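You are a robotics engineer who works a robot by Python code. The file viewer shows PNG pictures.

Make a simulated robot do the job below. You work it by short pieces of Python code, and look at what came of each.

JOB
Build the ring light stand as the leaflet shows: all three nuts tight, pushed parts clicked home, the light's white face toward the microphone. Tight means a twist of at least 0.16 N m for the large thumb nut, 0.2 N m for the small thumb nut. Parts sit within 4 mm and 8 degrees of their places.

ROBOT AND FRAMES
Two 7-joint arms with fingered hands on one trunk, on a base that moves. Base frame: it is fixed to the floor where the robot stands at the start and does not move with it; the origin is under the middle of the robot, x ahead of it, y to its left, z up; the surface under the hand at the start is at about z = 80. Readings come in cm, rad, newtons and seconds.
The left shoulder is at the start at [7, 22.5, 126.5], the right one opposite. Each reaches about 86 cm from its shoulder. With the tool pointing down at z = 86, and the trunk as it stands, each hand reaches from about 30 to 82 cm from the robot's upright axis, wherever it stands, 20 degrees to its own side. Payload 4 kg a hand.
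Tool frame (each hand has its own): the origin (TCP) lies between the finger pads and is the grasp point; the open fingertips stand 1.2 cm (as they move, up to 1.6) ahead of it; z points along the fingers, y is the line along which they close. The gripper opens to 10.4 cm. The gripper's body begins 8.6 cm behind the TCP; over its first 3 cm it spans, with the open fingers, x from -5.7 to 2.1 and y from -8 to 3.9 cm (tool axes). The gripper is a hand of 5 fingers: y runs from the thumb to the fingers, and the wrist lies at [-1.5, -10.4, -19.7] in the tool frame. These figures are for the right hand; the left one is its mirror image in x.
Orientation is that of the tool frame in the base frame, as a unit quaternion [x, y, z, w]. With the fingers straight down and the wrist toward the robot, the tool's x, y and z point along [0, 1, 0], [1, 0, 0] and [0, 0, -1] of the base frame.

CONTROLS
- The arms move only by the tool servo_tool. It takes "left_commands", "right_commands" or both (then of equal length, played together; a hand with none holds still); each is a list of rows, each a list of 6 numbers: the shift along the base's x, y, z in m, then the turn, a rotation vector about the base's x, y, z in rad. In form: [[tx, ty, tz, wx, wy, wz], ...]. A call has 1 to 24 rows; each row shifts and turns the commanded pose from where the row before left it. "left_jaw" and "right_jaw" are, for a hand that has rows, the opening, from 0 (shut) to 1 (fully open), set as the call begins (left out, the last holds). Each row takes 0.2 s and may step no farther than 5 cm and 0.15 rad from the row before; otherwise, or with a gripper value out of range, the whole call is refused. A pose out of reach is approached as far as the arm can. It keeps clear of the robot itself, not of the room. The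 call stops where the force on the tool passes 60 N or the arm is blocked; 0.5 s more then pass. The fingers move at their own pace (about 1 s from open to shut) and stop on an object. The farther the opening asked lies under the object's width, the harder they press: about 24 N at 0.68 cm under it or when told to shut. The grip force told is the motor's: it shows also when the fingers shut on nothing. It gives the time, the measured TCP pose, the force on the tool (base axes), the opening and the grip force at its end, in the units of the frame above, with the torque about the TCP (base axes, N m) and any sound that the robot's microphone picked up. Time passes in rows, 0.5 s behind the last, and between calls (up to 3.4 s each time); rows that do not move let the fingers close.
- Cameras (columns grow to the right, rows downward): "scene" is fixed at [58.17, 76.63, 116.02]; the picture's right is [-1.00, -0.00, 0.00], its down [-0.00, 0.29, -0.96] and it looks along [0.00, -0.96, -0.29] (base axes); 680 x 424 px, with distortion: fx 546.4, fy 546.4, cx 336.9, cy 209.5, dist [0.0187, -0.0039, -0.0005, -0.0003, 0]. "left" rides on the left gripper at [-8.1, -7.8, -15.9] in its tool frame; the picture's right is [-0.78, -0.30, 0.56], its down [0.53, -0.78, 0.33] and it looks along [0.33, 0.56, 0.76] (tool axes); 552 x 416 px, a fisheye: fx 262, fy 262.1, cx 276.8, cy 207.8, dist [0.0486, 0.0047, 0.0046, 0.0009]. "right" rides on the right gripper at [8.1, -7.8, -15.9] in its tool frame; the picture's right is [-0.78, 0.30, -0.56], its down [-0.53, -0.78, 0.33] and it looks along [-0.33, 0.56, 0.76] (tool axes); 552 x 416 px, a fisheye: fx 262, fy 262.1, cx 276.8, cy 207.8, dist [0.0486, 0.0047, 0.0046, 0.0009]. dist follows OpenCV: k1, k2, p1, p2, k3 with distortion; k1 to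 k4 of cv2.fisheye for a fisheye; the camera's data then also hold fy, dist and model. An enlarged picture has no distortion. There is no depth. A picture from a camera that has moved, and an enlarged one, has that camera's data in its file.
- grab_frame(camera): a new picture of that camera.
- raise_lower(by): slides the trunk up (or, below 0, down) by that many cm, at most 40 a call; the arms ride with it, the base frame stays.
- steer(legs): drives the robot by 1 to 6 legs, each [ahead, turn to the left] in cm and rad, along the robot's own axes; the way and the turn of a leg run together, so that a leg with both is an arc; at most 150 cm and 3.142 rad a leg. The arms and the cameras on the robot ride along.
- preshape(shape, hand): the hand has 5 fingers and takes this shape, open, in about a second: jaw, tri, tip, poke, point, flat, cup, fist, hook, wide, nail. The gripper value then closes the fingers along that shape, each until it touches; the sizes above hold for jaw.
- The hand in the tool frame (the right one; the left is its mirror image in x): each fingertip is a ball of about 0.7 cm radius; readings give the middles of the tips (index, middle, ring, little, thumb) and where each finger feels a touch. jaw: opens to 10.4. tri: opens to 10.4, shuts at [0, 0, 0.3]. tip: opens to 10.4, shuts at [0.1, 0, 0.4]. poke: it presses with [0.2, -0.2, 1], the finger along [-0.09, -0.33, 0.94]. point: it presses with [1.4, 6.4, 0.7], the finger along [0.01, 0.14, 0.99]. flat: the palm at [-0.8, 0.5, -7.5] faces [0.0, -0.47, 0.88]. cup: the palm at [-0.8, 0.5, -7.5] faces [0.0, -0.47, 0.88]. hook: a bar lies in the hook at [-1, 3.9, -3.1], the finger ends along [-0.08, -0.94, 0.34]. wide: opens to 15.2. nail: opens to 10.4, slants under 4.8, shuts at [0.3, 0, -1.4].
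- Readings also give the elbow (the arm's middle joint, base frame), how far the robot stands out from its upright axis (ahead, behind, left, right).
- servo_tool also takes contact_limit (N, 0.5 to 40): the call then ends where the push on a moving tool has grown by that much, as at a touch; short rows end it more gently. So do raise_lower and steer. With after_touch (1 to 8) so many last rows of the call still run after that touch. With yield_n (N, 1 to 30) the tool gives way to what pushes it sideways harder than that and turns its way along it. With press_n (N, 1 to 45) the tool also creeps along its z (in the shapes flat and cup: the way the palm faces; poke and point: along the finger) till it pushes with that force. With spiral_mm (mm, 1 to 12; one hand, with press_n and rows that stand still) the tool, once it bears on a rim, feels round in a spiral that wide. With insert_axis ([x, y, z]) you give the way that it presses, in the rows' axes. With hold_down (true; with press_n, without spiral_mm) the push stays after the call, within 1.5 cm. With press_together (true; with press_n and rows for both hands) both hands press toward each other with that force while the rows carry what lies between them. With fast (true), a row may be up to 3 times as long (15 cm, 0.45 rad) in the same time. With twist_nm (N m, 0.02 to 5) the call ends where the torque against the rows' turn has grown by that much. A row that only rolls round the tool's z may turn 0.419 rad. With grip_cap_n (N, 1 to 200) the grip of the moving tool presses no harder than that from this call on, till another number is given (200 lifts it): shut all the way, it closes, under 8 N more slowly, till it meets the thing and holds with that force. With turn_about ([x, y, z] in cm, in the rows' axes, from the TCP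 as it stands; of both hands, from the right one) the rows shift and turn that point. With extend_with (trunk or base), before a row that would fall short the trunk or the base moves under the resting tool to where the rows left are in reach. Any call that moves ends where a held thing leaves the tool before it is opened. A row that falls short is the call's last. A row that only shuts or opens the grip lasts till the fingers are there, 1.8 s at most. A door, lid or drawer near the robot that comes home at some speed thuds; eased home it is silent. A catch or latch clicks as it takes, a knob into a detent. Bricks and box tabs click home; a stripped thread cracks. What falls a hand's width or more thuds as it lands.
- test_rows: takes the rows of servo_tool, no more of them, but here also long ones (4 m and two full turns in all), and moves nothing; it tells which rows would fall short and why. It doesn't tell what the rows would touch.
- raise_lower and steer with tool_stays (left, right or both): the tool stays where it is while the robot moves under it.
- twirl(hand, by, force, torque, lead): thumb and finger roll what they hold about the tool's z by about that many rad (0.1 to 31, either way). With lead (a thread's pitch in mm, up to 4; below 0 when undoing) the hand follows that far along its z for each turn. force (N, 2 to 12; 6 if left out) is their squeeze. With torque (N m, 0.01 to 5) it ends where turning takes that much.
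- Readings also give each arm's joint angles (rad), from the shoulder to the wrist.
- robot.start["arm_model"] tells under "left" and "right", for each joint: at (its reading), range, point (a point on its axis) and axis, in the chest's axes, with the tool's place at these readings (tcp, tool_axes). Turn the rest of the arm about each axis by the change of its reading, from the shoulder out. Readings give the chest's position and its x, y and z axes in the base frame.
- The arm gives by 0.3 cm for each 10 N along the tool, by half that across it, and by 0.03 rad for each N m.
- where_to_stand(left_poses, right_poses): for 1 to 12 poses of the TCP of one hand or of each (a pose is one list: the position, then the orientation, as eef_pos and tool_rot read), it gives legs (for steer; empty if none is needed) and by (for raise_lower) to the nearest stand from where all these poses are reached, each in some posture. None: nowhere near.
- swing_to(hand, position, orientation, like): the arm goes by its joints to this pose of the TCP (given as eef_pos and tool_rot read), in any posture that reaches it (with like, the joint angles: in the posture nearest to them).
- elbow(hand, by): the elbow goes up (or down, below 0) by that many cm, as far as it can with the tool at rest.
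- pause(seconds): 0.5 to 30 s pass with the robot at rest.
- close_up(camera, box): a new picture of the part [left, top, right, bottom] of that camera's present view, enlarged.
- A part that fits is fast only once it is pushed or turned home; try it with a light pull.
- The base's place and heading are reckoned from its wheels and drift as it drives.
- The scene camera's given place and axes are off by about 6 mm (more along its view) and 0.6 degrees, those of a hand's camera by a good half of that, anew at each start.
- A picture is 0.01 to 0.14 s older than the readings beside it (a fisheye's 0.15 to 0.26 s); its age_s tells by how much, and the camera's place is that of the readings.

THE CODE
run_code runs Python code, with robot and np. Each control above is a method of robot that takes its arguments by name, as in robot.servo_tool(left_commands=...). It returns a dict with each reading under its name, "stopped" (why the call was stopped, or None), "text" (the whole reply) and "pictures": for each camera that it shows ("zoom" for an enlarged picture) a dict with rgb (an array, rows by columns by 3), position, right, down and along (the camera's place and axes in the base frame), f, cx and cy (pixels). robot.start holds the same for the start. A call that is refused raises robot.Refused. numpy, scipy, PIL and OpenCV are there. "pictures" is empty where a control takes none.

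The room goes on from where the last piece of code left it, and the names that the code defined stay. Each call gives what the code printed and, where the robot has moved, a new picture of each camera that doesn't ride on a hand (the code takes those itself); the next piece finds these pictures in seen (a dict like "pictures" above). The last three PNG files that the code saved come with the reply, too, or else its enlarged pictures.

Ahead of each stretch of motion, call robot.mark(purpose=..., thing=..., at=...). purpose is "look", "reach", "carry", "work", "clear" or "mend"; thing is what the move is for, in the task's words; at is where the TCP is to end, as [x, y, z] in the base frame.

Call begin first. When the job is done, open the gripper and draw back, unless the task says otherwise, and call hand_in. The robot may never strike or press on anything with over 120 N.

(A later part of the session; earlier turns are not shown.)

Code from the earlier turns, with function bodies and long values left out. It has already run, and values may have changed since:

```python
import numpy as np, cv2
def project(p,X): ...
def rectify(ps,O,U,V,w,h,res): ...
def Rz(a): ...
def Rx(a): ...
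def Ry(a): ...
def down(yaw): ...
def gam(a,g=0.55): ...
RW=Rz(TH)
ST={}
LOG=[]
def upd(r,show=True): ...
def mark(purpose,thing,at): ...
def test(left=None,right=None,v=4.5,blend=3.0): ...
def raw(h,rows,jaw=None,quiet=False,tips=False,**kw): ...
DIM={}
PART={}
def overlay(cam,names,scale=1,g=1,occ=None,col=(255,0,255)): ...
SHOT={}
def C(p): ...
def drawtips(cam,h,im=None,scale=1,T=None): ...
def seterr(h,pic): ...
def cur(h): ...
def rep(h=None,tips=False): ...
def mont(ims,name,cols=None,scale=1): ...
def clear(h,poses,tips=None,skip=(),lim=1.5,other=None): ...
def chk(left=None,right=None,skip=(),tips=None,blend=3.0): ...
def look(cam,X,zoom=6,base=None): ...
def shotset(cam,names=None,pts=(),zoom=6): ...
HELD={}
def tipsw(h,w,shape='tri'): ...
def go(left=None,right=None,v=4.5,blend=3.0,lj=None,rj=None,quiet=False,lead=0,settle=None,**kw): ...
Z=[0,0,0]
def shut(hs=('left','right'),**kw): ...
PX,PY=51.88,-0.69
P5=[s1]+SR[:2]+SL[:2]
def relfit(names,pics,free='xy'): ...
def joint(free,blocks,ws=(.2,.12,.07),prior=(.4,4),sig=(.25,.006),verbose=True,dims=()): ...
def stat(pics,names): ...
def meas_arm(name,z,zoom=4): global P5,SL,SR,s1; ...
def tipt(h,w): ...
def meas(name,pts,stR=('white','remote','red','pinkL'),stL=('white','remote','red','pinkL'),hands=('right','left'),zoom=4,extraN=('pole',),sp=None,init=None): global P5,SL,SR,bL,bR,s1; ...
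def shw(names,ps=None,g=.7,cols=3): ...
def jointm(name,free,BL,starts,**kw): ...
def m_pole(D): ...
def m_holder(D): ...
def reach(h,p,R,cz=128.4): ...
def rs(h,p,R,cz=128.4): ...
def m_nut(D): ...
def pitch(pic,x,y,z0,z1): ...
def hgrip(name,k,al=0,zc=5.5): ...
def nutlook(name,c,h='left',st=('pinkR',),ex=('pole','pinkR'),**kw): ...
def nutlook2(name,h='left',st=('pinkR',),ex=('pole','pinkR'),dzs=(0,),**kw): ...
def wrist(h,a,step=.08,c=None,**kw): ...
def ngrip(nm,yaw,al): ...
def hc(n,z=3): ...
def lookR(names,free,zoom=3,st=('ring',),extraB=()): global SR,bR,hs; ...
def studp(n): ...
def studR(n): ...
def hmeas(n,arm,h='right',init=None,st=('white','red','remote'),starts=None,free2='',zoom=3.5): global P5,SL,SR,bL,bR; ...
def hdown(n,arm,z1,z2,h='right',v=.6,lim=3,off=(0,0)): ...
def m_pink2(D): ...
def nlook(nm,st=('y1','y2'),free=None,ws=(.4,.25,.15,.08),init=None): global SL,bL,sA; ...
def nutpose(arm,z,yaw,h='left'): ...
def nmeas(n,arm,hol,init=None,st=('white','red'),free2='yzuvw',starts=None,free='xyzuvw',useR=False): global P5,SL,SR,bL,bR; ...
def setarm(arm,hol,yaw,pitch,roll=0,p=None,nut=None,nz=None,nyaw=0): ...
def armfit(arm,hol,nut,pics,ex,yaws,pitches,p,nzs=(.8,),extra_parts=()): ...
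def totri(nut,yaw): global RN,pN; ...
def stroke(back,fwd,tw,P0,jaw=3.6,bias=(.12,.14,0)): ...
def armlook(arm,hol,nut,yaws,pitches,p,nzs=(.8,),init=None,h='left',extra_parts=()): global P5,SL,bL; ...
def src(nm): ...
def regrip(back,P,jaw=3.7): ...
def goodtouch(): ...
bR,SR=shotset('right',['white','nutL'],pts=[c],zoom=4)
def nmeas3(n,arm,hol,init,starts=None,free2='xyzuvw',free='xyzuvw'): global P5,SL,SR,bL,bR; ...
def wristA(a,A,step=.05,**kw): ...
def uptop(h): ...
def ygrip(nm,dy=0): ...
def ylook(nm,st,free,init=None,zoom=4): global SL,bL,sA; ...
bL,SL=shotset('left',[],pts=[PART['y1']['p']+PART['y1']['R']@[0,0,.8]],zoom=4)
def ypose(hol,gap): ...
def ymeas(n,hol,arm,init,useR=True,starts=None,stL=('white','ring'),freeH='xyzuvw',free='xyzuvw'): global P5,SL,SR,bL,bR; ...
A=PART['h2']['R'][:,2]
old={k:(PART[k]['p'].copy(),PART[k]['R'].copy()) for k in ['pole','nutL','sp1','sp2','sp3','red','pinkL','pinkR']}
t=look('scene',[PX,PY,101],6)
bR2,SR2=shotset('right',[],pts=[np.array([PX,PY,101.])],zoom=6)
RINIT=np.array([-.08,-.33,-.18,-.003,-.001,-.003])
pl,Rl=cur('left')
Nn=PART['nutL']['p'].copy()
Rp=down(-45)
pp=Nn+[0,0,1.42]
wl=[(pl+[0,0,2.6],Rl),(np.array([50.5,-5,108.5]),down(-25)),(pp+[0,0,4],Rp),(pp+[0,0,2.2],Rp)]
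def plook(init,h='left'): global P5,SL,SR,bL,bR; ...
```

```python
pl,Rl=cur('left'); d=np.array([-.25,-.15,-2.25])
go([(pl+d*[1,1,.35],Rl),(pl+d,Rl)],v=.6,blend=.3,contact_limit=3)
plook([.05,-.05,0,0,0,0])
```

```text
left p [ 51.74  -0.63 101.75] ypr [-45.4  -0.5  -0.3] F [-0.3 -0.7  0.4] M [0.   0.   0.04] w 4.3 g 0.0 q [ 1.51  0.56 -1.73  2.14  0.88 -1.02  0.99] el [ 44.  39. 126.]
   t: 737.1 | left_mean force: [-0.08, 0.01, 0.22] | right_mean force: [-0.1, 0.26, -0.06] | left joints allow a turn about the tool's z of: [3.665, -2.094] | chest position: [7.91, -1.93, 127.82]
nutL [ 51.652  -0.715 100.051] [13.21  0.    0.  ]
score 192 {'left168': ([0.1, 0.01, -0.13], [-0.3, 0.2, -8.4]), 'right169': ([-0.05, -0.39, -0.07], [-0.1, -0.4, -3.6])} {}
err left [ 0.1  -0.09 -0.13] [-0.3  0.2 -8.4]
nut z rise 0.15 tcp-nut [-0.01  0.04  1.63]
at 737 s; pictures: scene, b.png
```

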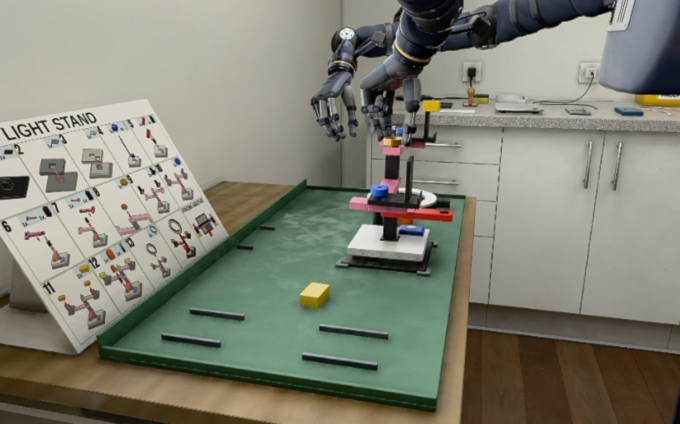

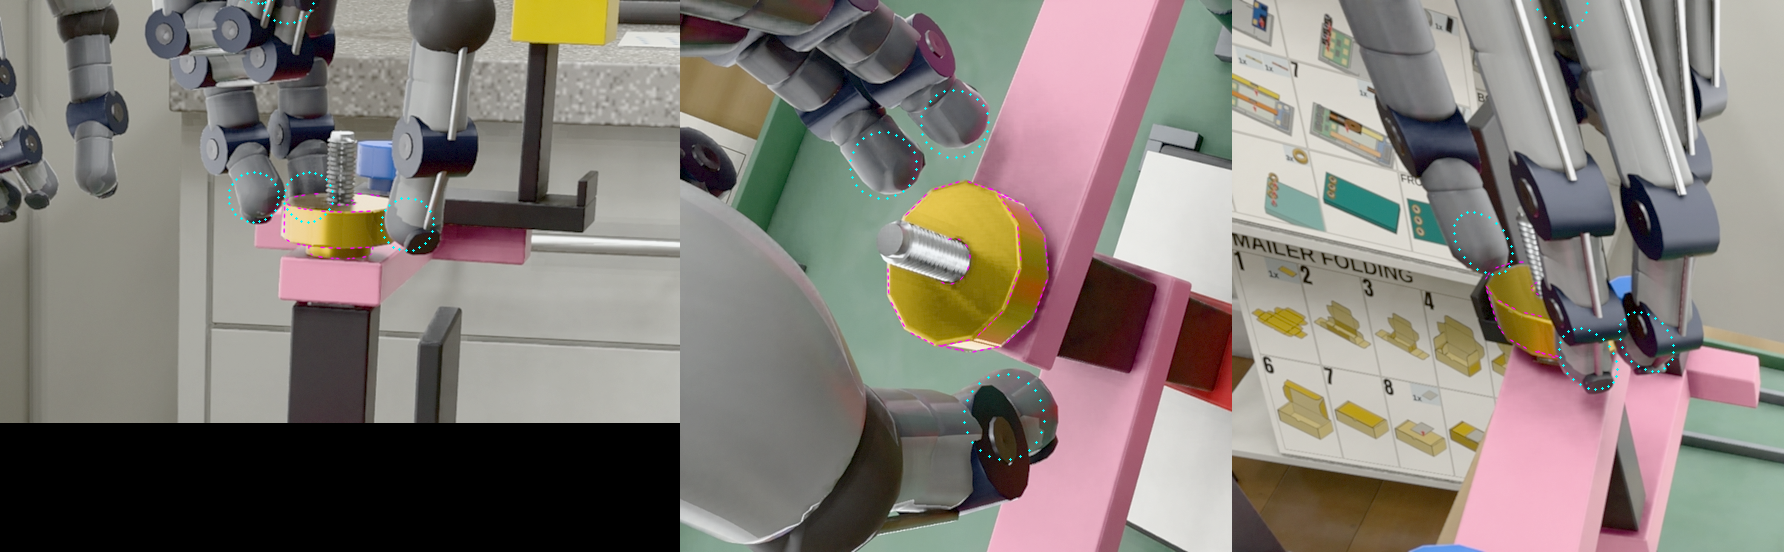

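```python
raw('left',[[.04,0,-.13],[.04,0,-.13],Z],jaw=3.6/10.4,quiet=True); print((cur('left')[0]-PART['nutL']['p']).round(2))
upd(robot.servo_tool(left_commands=[[0.]*6],left_jaw=0.0,grip_cap_n=28)); rep('left',True)
T=ST['r'].get('left_touch')
if all(T[i] is not None and abs(T[i][2]-.35)<.4 for i in (0,1,4)) and np.linalg.norm(ST['left']['F'])<5:
    z0=cur('left')[0].copy()
    r=raw('left',[[.015,0,-.09]]*9+[Z],tips=True,contact_limit=18); print((cur('left')[0]-z0).round(2))
plook(SHOT[bL['shot']])
```

```text
[0.09 0.06 1.17]
left p [ 51.75  -0.66 101.22] ypr [-45.5  -0.5  -0. ] F [ 0.1  0.5 -0.2] M [ 0.   -0.01  0.01] w 2.64 g 17.0 q [ 1.5   0.56 -1.73  2.14  0.87 -1.02  0.99] el [ 43.  39. 126.]
  tips [[-0.93, 1.77, 0.38], [0.94, 1.89, 0.29], [2.53, -0.71, -5.67], [3.62, -0.78, -6.34], [-0.03, -2.01, 0.23]]
   t: 738.9 | left_mean force: [-0.1, -0.01, -0.12] | left_touch: [[-0.85, 1.4, 0.37], [0.53, 1.42, 0.31], -, -, [-0.14, -1.43, 0.16]] | right_mean force: [-0.34, -0.23, -0.11] | left joints allow a turn about the tool's z of: [3.665, -2.094] | chest position: [7.91, -1.94, 127.82]
left p [ 51.78  -0.82 101.04] ypr [-45.8  -0.8   0.1] F [0.9 0.3 9.5] M [-0.03  0.03 -0.02] w 2.14 g 24.1 q [ 1.49  0.56 -1.73  2.14  0.86 -1.01  0.99] el [ 43.  39. 125.]
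  tips [[-1.03, 1.88, 0.43], [0.98, 1.75, 0.33], [2.53, -0.42, -6.65], [3.78, -0.47, -7.14], [0.0, -1.91, 0.28]]
   t: 741.2 | left_touch: [[-0.81, 1.31, 0.38], [0.7, 1.39, 0.29], -, -, [-0.15, -1.49, 0.29]] | left joints allow a turn about the tool's z of: [3.665, -2.094] | chest position: [7.82, -2.0, 127.71]
[ 0.03 -0.17 -0.18]
nutL [51.664 -0.815 99.918] [13.21  0.    0.  ]
score 181 {'left170': ([0.1, -0.01, -0.25], [-0.8, 0.3, -8.2]), 'right171': ([-0.07, -0.3, -0.18], [-0.4, -0.5, -4.0])} {}
err left [ 0.1  -0.11 -0.26] [-0.8  0.3 -8.2]
nut z rise 0.02 tcp-nut [ 0.12 -0.03  1.  ]
at 741 s; pictures: scene, b.png
```

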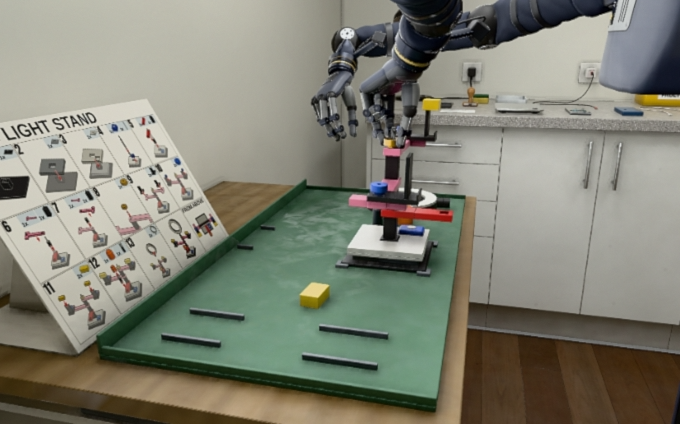

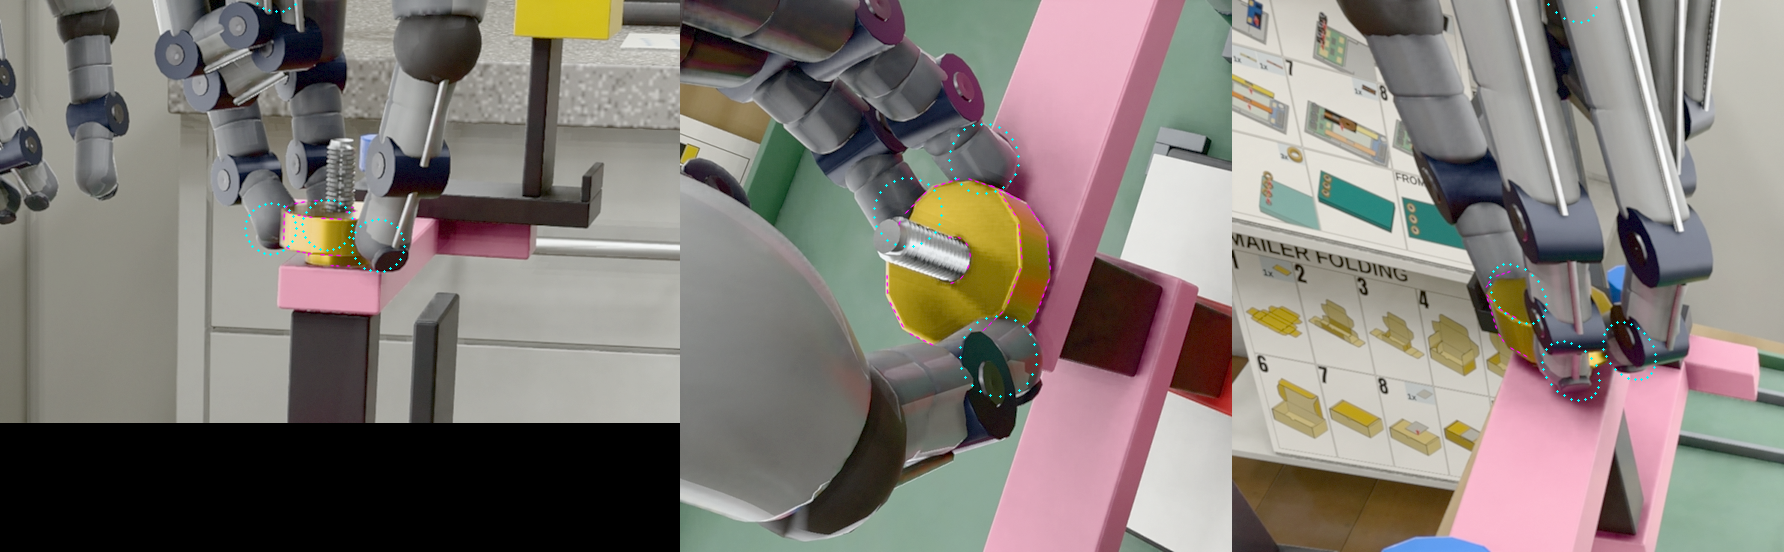

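```python
r=raw('left',[[.025,.015,-.09]]*7+[Z],tips=True,contact_limit=13); print((cur('left')[0]-z0).round(2))
plook(SHOT[bL['shot']])
```

```text
left p [ 52.21  -0.65 100.61] ypr [-45.7  -1.3   0.1] F [-0.4 -0.4 16.6] M [-0.01  0.04 -0.01] w 2.23 g 24.2 q [ 1.48  0.56 -1.74  2.13  0.85 -1.    0.98] el [ 44.  39. 125.]
  tips [[-0.9, 1.83, 0.38], [0.96, 1.67, 0.24], [2.53, -0.42, -6.65], [3.78, -0.47, -7.14], [0.01, -1.94, 0.25]]
   t: 743.0 | left_touch: [[-0.8, 1.39, 0.42], [0.7, 1.26, 0.28], -, -, [0.06, -1.52, 0.25]] | left joints allow a turn about the tool's z of: [3.665, -2.094] | chest position: [7.66, -1.8, 127.88]
[ 0.45  0.   -0.6 ]
nutL [51.853 -0.825 99.92 ] [13.21  0.    0.  ]
score 174 {'left172': ([-0.08, -0.04, -0.08], [-0.9, -3.4, -7.5]), 'right173': ([-0.14, -0.31, -0.19], [-0.4, 1.6, -2.7])} {}
err left [-0.03 -0.14 -0.04] [-0.9 -3.4 -7.5]
nut z rise 0.02 tcp-nut [0.22 0.15 0.91]
at 743 s; pictures: scene, b.png
```

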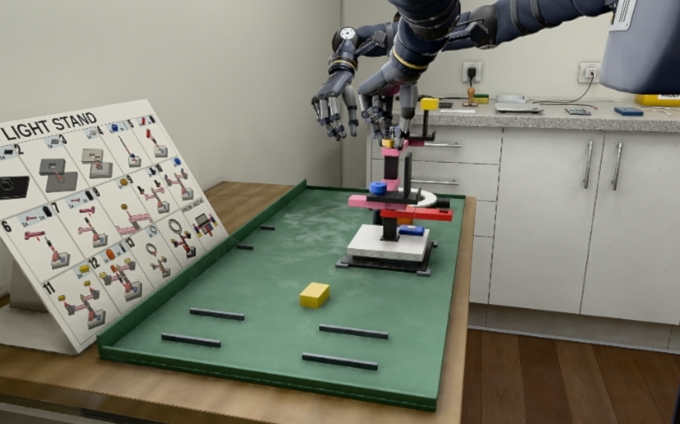

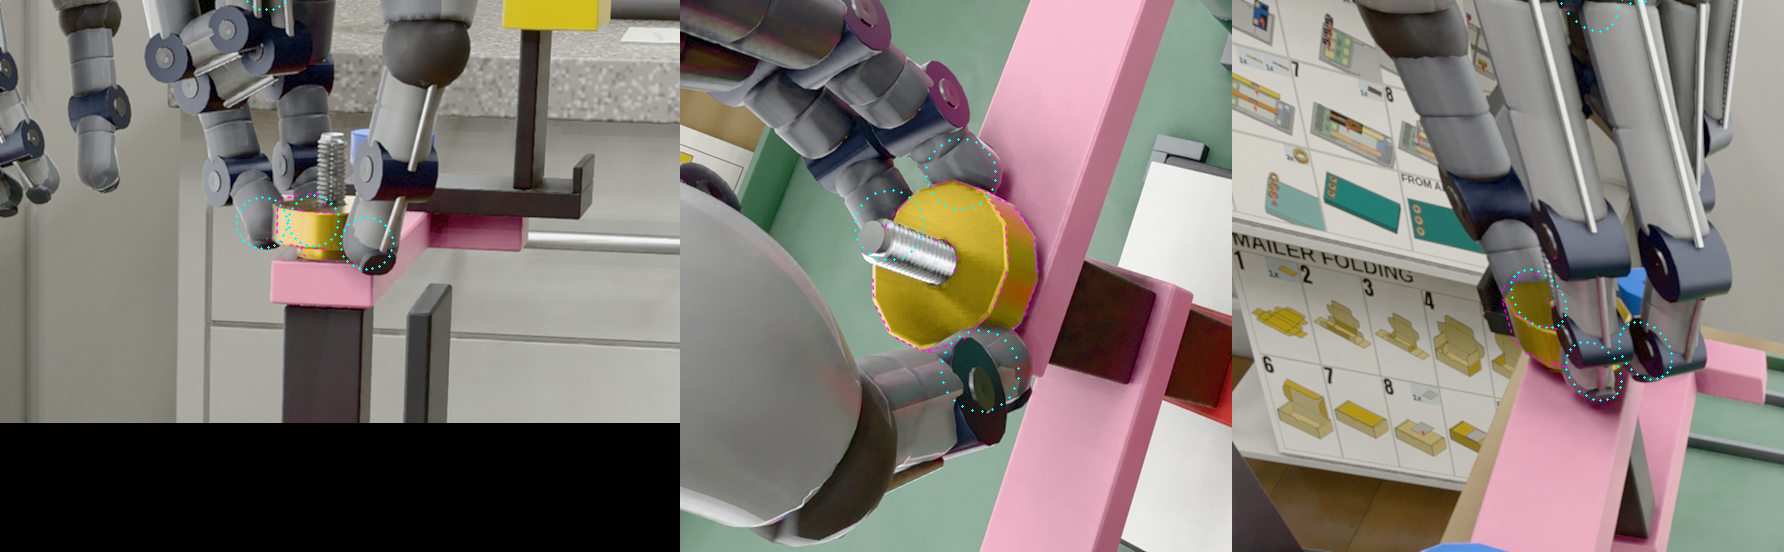

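```python
for i in range(4):
    f=ST['left']['F'][2]
    if f<1.5: break
    dz=min(.6,f*.05); r=raw('left',[[0,0,dz/3]]*3+[Z],quiet=True); print('F',ST['left']['F'].round(1),(cur('left')[0]-z0).round(2),[l for l in r['text'].split('\n') if 'heard' in l])
plook(SHOT[bL['shot']])
```

```text
F [ 0.2 -1.   9. ] [ 0.16  0.07 -0.3 ] []
F [ 0.4 -0.2  2.6] [ 0.16 -0.02 -0.25] []
F [-0.2 -0.4  3.3] [ 0.21  0.07 -0.17] []
F [-1.2 -1.  -0.7] [0.05 0.09 0.1 ] []
nutL [ 51.888  -0.708 100.021] [13.21  0.    0.  ]
score 177 {'left174': ([0.2, -0.1, -0.08], [0.4, -0.3, -4.1]), 'right175': ([-0.22, -0.25, -0.18], [-0.8, -0.8, -3.0])} {}
err left [ 0.21 -0.14 -0.07] [ 0.4 -0.3 -4.1]
nut z rise 0.12 tcp-nut [0.15 0.13 1.27]
at 748 s; pictures: scene, b.png
```

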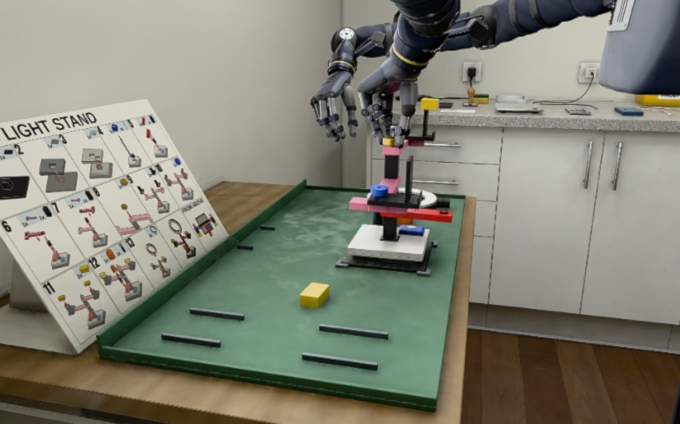

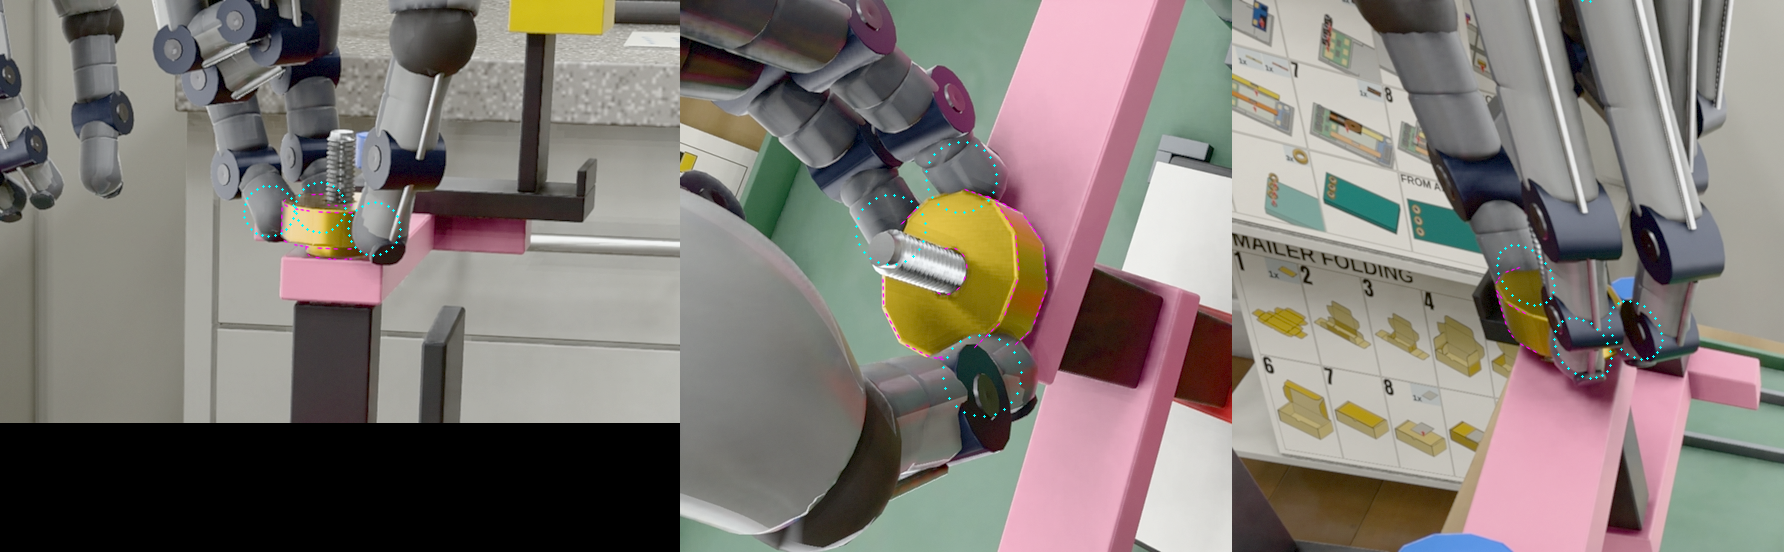

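```python
r=raw('left',[[0,0,.13]]*7+[Z],tips=True,contact_limit=5); print((cur('left')[0]-z0).round(2))
PART['nutL']['p']=cur('left')[0]-[.15,.13,1.2]
plook(SHOT[bL['shot']])
a=look('scene',[PX,PY,87],6); b=look('scene',[PX,PY,96],6); mont([gam(p['rgb'],.6) for p in (a,b)],'a.png',2,scale=1.3)
```

```text
left p [ 52.2   -0.54 102.16] ypr [-45.3  -0.5   0. ] F [ 0.1  0.  -4.7] M [-0.   -0.03  0.  ] w 2.19 g 24.4 q [ 1.5   0.57 -1.72  2.14  0.89 -1.02  0.97] el [ 44.  39. 126.]
  tips [[-0.9, 1.83, 0.33], [0.96, 1.67, 0.24], [2.53, -0.42, -6.65], [3.78, -0.47, -7.14], [0.01, -1.94, 0.25]]
   t: 750.1 | left_touch: [[-0.77, 1.4, 0.31], [0.68, 1.3, 0.24], -, -, [-0.07, -1.45, 0.36]] | left joints allow a turn about the tool's z of: [3.665, -2.094] | chest position: [7.79, -1.81, 128.33]
[0.44 0.12 0.94]
nutL [ 51.897  -0.7   100.993] [13.21  0.    0.  ]
score 147 {'left176': ([0.05, -0.04, 0.14], [0.3, -5.9, -6.7]), 'right177': ([0.06, -0.41, 0.14], [-5.4, 3.5, 0.5])} {}
err left [ 0.14 -0.11  0.21] [ 0.3 -5.9 -6.7]
nut z rise 1.09 tcp-nut [0.23 0.2  1.45]
at 750 s; pictures: scene, b.png, a.png
```

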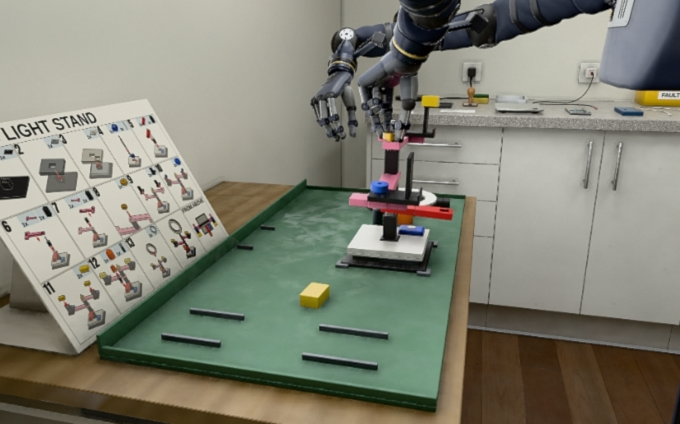

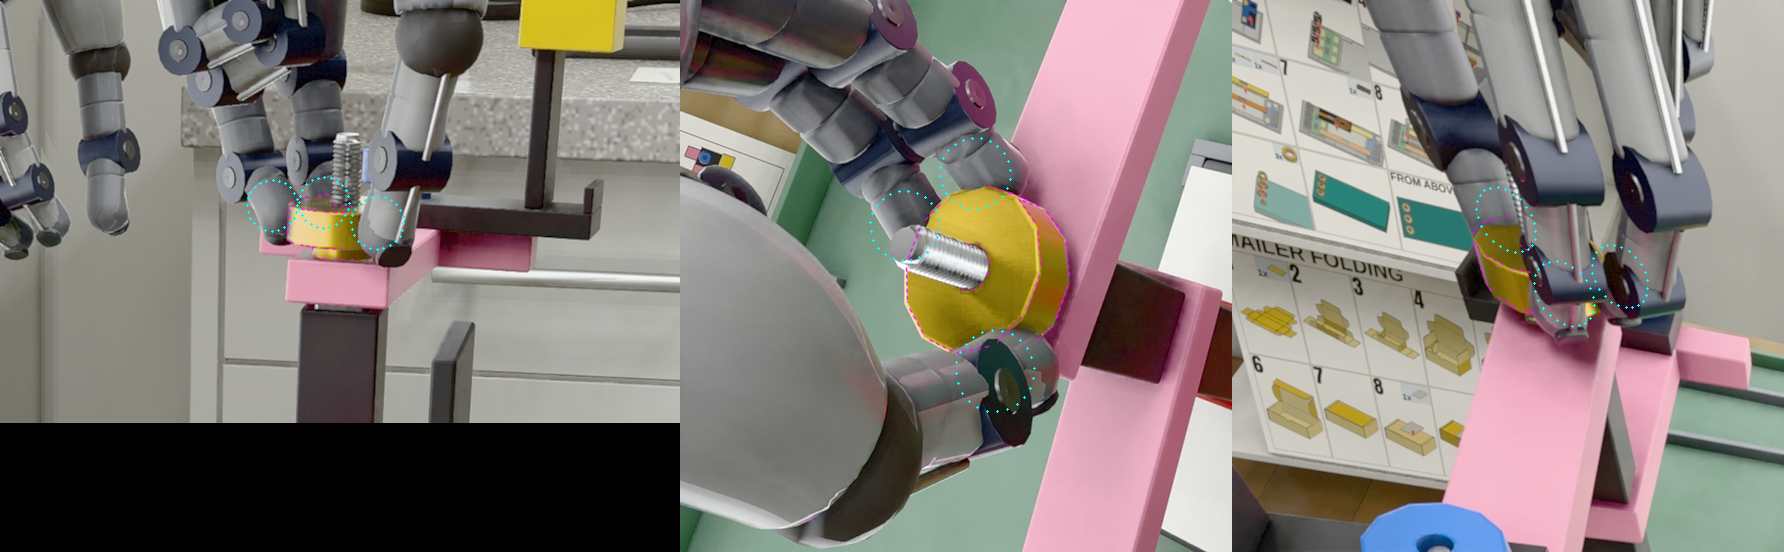

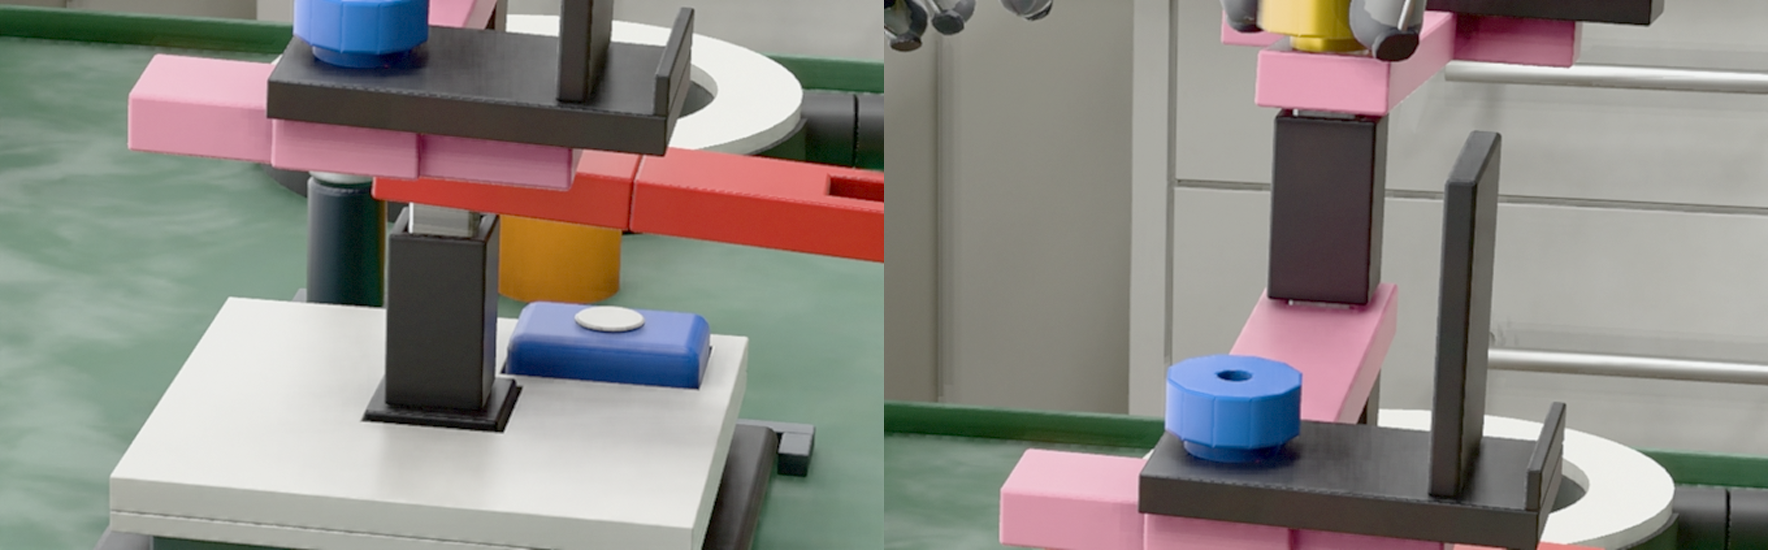

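```python
r=raw('left',[[-.005,0,-.14]]*8+[[0,0,-.09]]*11+[Z],tips=True,contact_limit=21); print((cur('left')[0]-z0).round(2))
PART['nutL']['p']=np.array([51.88,-.7,99.92])
plook([0,-.05,-.1,0,0,0])
a=look('scene',[PX,PY,87],6); b=look('scene',[PX,PY,96],6); mont([gam(p['rgb'],.6) for p in (a,b)],'a.png',2,scale=1.3)
```

```text
left p [ 52.18  -0.76 101.17] ypr [-45.8  -1.2   0.1] F [ 0.8 -0.2 13. ] M [-0.12 -0.02  0.02] w 2.15 g 24.0 q [ 1.47  0.57 -1.73  2.12  0.84 -1.    0.97] el [ 43.  39. 125.]
  tips [[-0.92, 1.82, 0.41], [1.09, 1.58, 0.2], [2.53, -0.42, -6.65], [3.78, -0.47, -7.14], [-0.03, -2.0, 0.25]]
   t: 754.2 | left_touch: [[-0.66, 1.49, 0.44], [0.69, 1.31, 0.25], -, -, [-0.08, -1.53, 0.34]] | left joints allow a turn about the tool's z of: [3.665, -2.094] | chest position: [7.81, -1.98, 128.17]
[ 0.42 -0.1  -0.05]
nutL [51.833 -0.811 99.895] [13.21  0.    0.  ]
score 183 {'left178': ([-0.0, -0.08, -0.13], [-0.1, -1.2, -6.8]), 'right179': ([-0.07, -0.31, -0.21], [-0.8, 0.2, -4.2])} {}
err left [ 0.02 -0.16 -0.11] [-0.1 -1.2 -6.8]
nut z rise -0.0 tcp-nut [ 0.22 -0.    0.95]
at 754 s; pictures: scene, b.png, a.png
```

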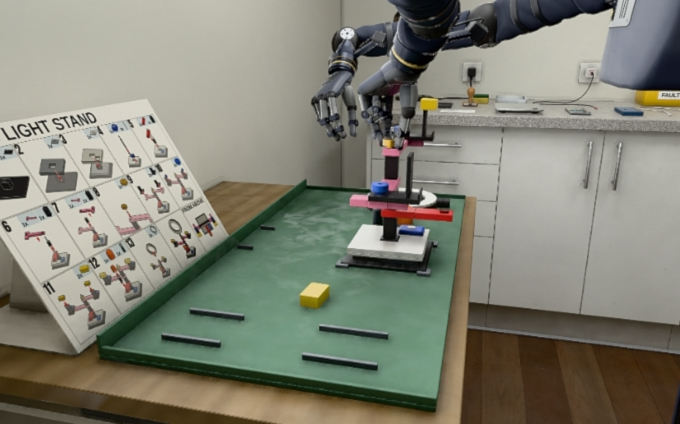

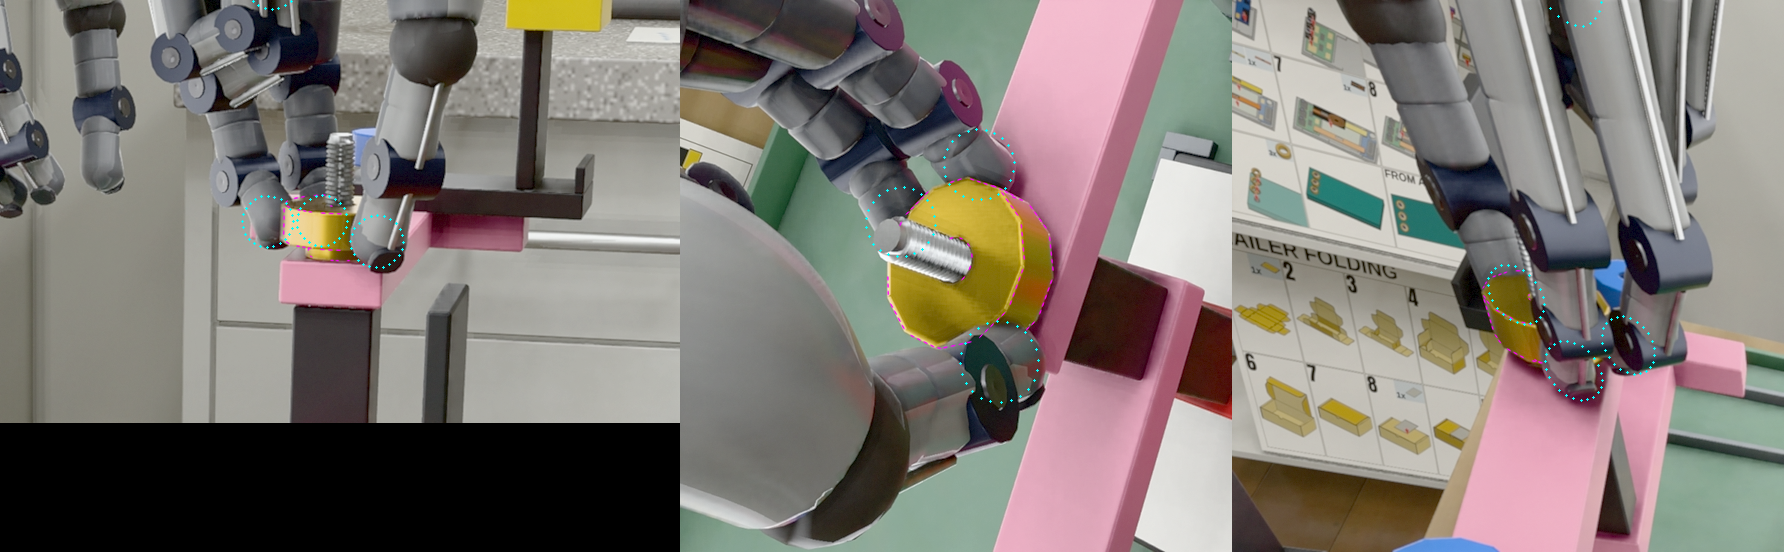

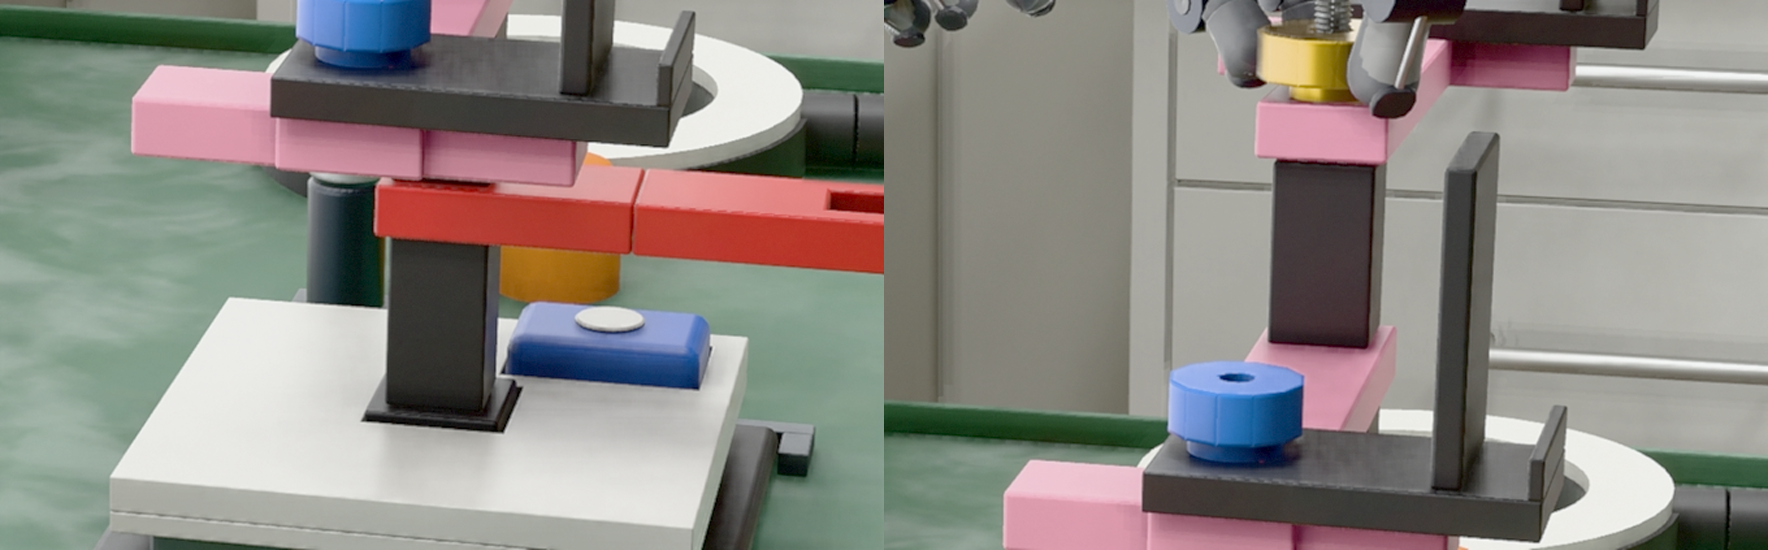

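```python
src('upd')
r=raw('left',[[0,.012,-.1]]*9+[Z],tips=True,contact_limit=16); print((cur('left')[0]-z0).round(2))
plook(SHOT[bL['shot']])
```

```text
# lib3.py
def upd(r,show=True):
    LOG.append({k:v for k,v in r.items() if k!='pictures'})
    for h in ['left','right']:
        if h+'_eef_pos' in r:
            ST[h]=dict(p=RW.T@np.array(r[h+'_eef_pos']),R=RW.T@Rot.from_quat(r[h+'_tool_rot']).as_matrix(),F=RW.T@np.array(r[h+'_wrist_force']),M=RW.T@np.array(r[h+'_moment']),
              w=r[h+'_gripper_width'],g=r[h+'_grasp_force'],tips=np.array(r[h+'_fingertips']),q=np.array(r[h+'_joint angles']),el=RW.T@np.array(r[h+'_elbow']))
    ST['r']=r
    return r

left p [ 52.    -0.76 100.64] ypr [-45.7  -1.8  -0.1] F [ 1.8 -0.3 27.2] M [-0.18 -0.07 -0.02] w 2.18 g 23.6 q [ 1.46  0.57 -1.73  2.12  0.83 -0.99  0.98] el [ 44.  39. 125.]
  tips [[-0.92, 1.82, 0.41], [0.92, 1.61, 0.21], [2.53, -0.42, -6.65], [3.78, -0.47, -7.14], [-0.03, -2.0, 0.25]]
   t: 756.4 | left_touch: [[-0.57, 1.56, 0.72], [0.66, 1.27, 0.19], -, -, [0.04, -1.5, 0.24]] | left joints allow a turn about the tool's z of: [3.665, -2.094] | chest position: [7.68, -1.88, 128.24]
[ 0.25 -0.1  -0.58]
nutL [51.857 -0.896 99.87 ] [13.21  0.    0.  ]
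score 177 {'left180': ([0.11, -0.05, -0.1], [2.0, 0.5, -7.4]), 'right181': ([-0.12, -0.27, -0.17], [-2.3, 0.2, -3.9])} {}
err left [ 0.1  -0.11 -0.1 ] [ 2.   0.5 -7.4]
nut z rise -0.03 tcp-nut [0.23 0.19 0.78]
at 756 s; pictures: scene, b.png
```

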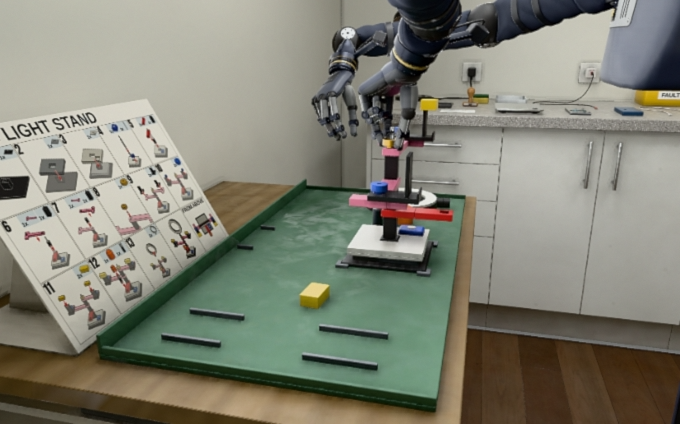

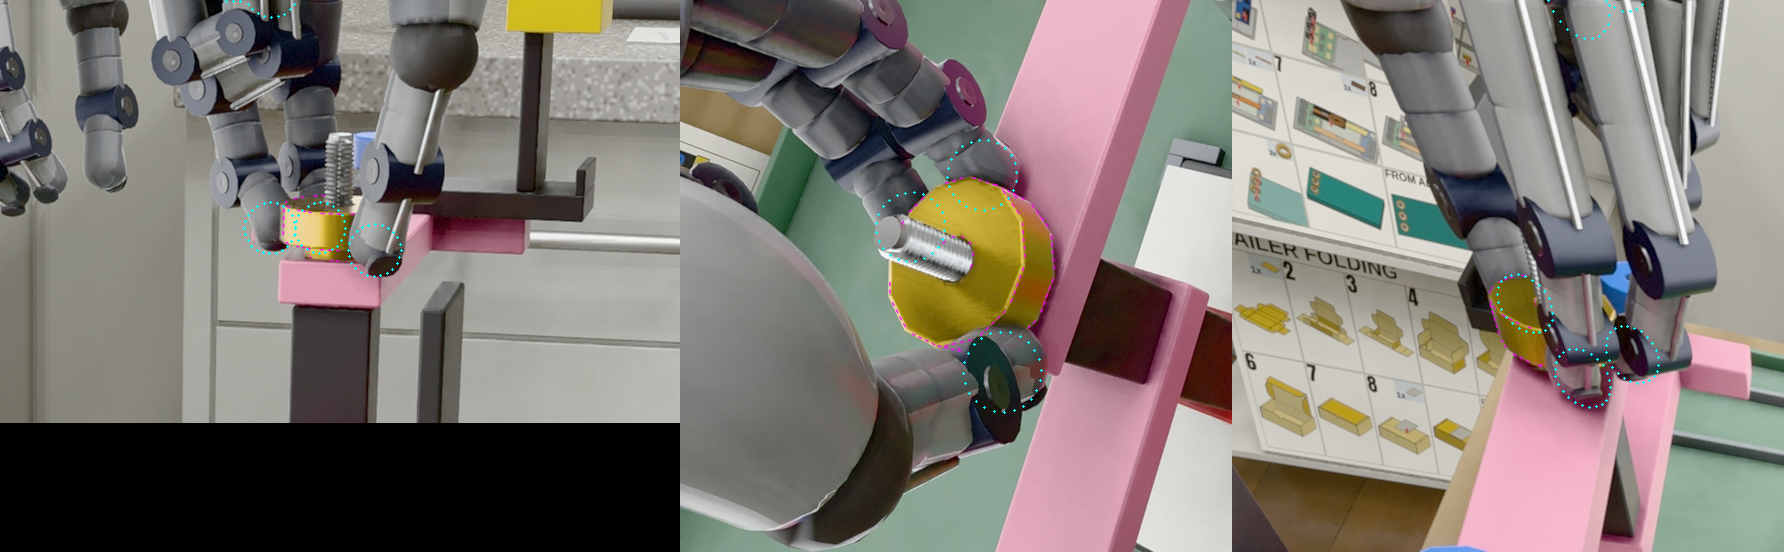

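```python
def lg(i):
    r=LOG[i]; out=[]
    for h in ('left','right'):
        out.append('%s p%s F%s M%s w%.2f'%(h[0],(RW.T@np.array(r[h+'_eef_pos'])).round(2),(RW.T@np.array(r[h+'_wrist_force'])).round(1),(RW.T@np.array(r[h+'_moment'])).round(2),r[h+'_gripper_width']))
    print(i,r.get('t'),*out,[l for l in r['text'].split('\n') if 'heard' in l or 'stopped' in l])
H_=[i for i,r in enumerate(LOG) if 'heard' in r['text']]
for i in H_: lg(i)
print()
for i in range(max(0,H_[0]-3),H_[0]+5): lg(i)
```

```text
56 124.1 l p[51.12 -0.62 91.02] F[-0.3  1.9  0.4] M[0.04 0.03 0.  ] w0.78 r p[64.92 -8.51 89.25] F[-0.2 -1.6 -0.2] M[-0.02 -0.03 -0.02] w4.19 ['heard: snap', "stopped in row 10 (left hand): the force on the tool changed by as much as was asked; the commanded pose now lies on the row's line, as far along as the tool got"]
205 725.9 l p[ 47.26 -13.4  106.16] F[-0.6 -2.3  2.2] M[-0.    0.06 -0.04] w1.88 r p[ 65.59 -24.22  97.98] F[-0.8 -1.1 -0.6] M[0.01 0.02 0.  ] w3.02 ['heard: snap']
207 729.1 l p[ 47.25 -13.39 106.63] F[ 0.1  0.1 -1.2] M[0.01 0.05 0.04] w1.87 r p[ 65.62 -24.17  97.98] F[-0.1 -0.4  0.3] M[-0.02  0.01 -0.02] w3.02 ['heard: pop']

53 115.6 l p[42.75 25.37 82.28] F[-0.3  0.1  0.3] M[0.03 0.01 0.  ] w0.72 r p[48.87 -4.11 86.1 ] F[-1.1 -1.3 16.2] M[0.02 0.39 0.03] w2.00 []
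54 120.5 l p[51.12 -0.76 95.27] F[ 0.4 -0.  -0.9] M[ 0.   -0.02  0.01] w0.72 r p[64.96 -8.65 89.31] F[ 0.1 -1.   0.1] M[ 0.02  0.01 -0.01] w4.19 []
55 121.6 l p[51.22 -0.54 93.92] F[ 0.1  0.1 -1.2] M[-0.    0.01 -0.01] w0.72 r p[64.99 -8.63 89.28] F[-0.2  0.4  0.1] M[ 0.   -0.02 -0.04] w4.19 []
56 124.1 l p[51.12 -0.62 91.02] F[-0.3  1.9  0.4] M[0.04 0.03 0.  ] w0.78 r p[64.92 -8.51 89.25] F[-0.2 -1.6 -0.2] M[-0.02 -0.03 -0.02] w4.19 ['heard: snap', "stopped in row 10 (left hand): the force on the tool changed by as much as was asked; the commanded pose now lies on the row's line, as far along as the tool got"]
57 125.6 l p[51.02 -0.62 90.75] F[-1.9  3.3 14.2] M[-0.03 -0.03 -0.02] w0.76 r p[64.89 -8.64 89.34] F[ 0.1  0.2 -0.3] M[-0.   -0.03 -0.01] w4.19 []
58 128.0 l p[51.15 -0.59 91.2 ] F[-1.5  1.1 -1.7] M[ 0.04 -0.02  0.02] w0.71 r p[64.89 -8.69 89.23] F[ 0.1  0.2 -0.1] M[-0.01  0.02 -0.01] w4.19 ["stopped in row 8 (left hand): the force on the tool changed by as much as was asked; the commanded pose now lies on the row's line, as far along as the tool got"]
59 129.8 l p[51.17 -0.59 91.2 ] F[-0.3  1.1 -0.7] M[-0.02 -0.    0.01] w4.51 r p[64.88 -8.68 89.21] F[-0.5  0.1 -0.7] M[ 0.01 -0.01  0.01] w4.19 []
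60 133.3 l p[50.57 17.75 95.2 ] F[-0.2 -1.3 -0.2] M[-0.03  0.03 -0.02] w4.51 r p[64.86 -8.66 89.19] F[ 1.2  0.2 -0.1] M[-0.05 -0.   -0.02] w4.19 []
at 756 s; pictures: none, as the robot has not moved
```

```python
found=[]
def scan(v,name,depth=0):
    if isinstance(v,dict) and 'rgb' in v and 'position' in v:
        if v.get('cam')=='scene':
            uv=project(C(v),np.array([PX,PY,103.2])); Hh,Ww=v['rgb'].shape[:2]
            if 5<uv[0]<Ww-5 and 5<uv[1]<Hh-5 and not any(v is f[1] for f in found): found.append((name,v))
    elif depth<2 and isinstance(v,(list,tuple)) and len(v)<200:
        for i,x in enumerate(v): scan(x,'%s[%d]'%(name,i),depth+1)
    elif depth<2 and isinstance(v,dict) and len(v)<200:
        for k,x in v.items(): scan(x,'%s[%r]'%(name,k),depth+1)
for k,v in list(globals().items()):
    if k not in('LOG','found'): scan(v,k)
print([(n,round(v['f'])) for n,v in found])
def rect_(v): return rectify([C(v)],[PX+2.5,PY,104.5],[-1,0,0],[0,0,-1],5,7,50)
ims=[]
for n,v in found:
    im=gam(rect_(v),.6).copy(); cv2.putText(im,n,(2,14),0,.5,(255,0,0),1); cv2.line(im,(0,int((104.5-103.27)*50)),(250,int((104.5-103.27)*50)),(255,0,255),1); ims.append(im)
mont(ims,'b.png',7)
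```

```text
[('S0', 546), ('s', 3291), ('za', 3261), ('Ps', 546), ('Cs', 546), ('zs', 2723), ('s2', 3261), ('P5[0]', 3291), ('s1b', 6432), ('t', 3261)]
at 756 s; pictures: b.png
```

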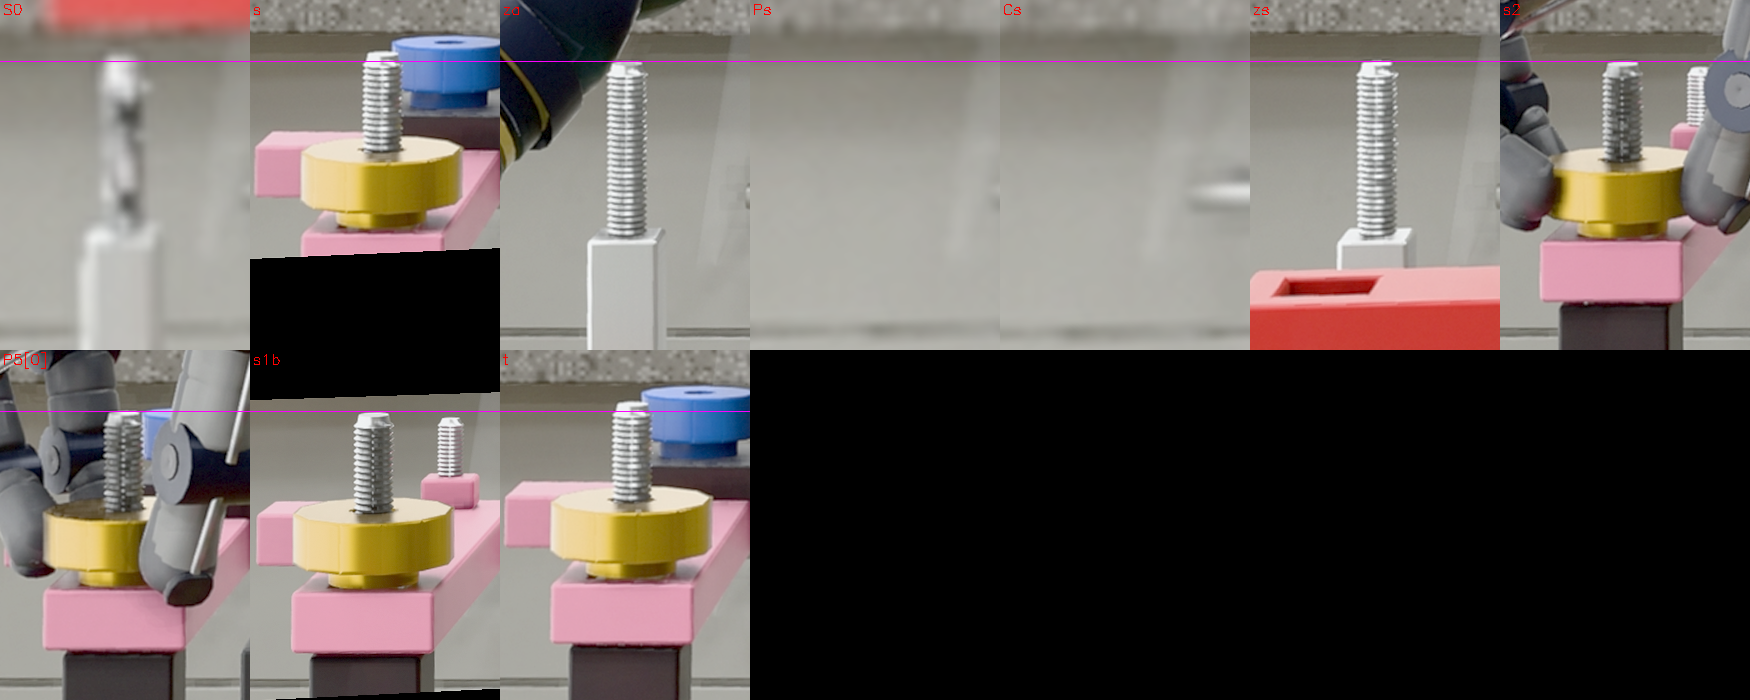

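```python
D=dict(found); ims=[]
for n in ['za','zs','s2','s1b','t','P5[0]']:
    im=gam(rectify([C(D[n])],[PX+.8,PY,103.8],[-1,0,0],[0,0,-1],1.6,4.6,180),.7).copy(); cv2.putText(im,n,(2,18),0,.7,(255,0,0),2)
    for zz in (103.27,102.27,101.27,99.9): cv2.line(im,(0,int((103.8-zz)*180)),(90,int((103.8-zz)*180)),(255,0,255),1)
    ims.append(im)
mont(ims,'b.png',6)
```

```text
at 756 s; pictures: b.png
```

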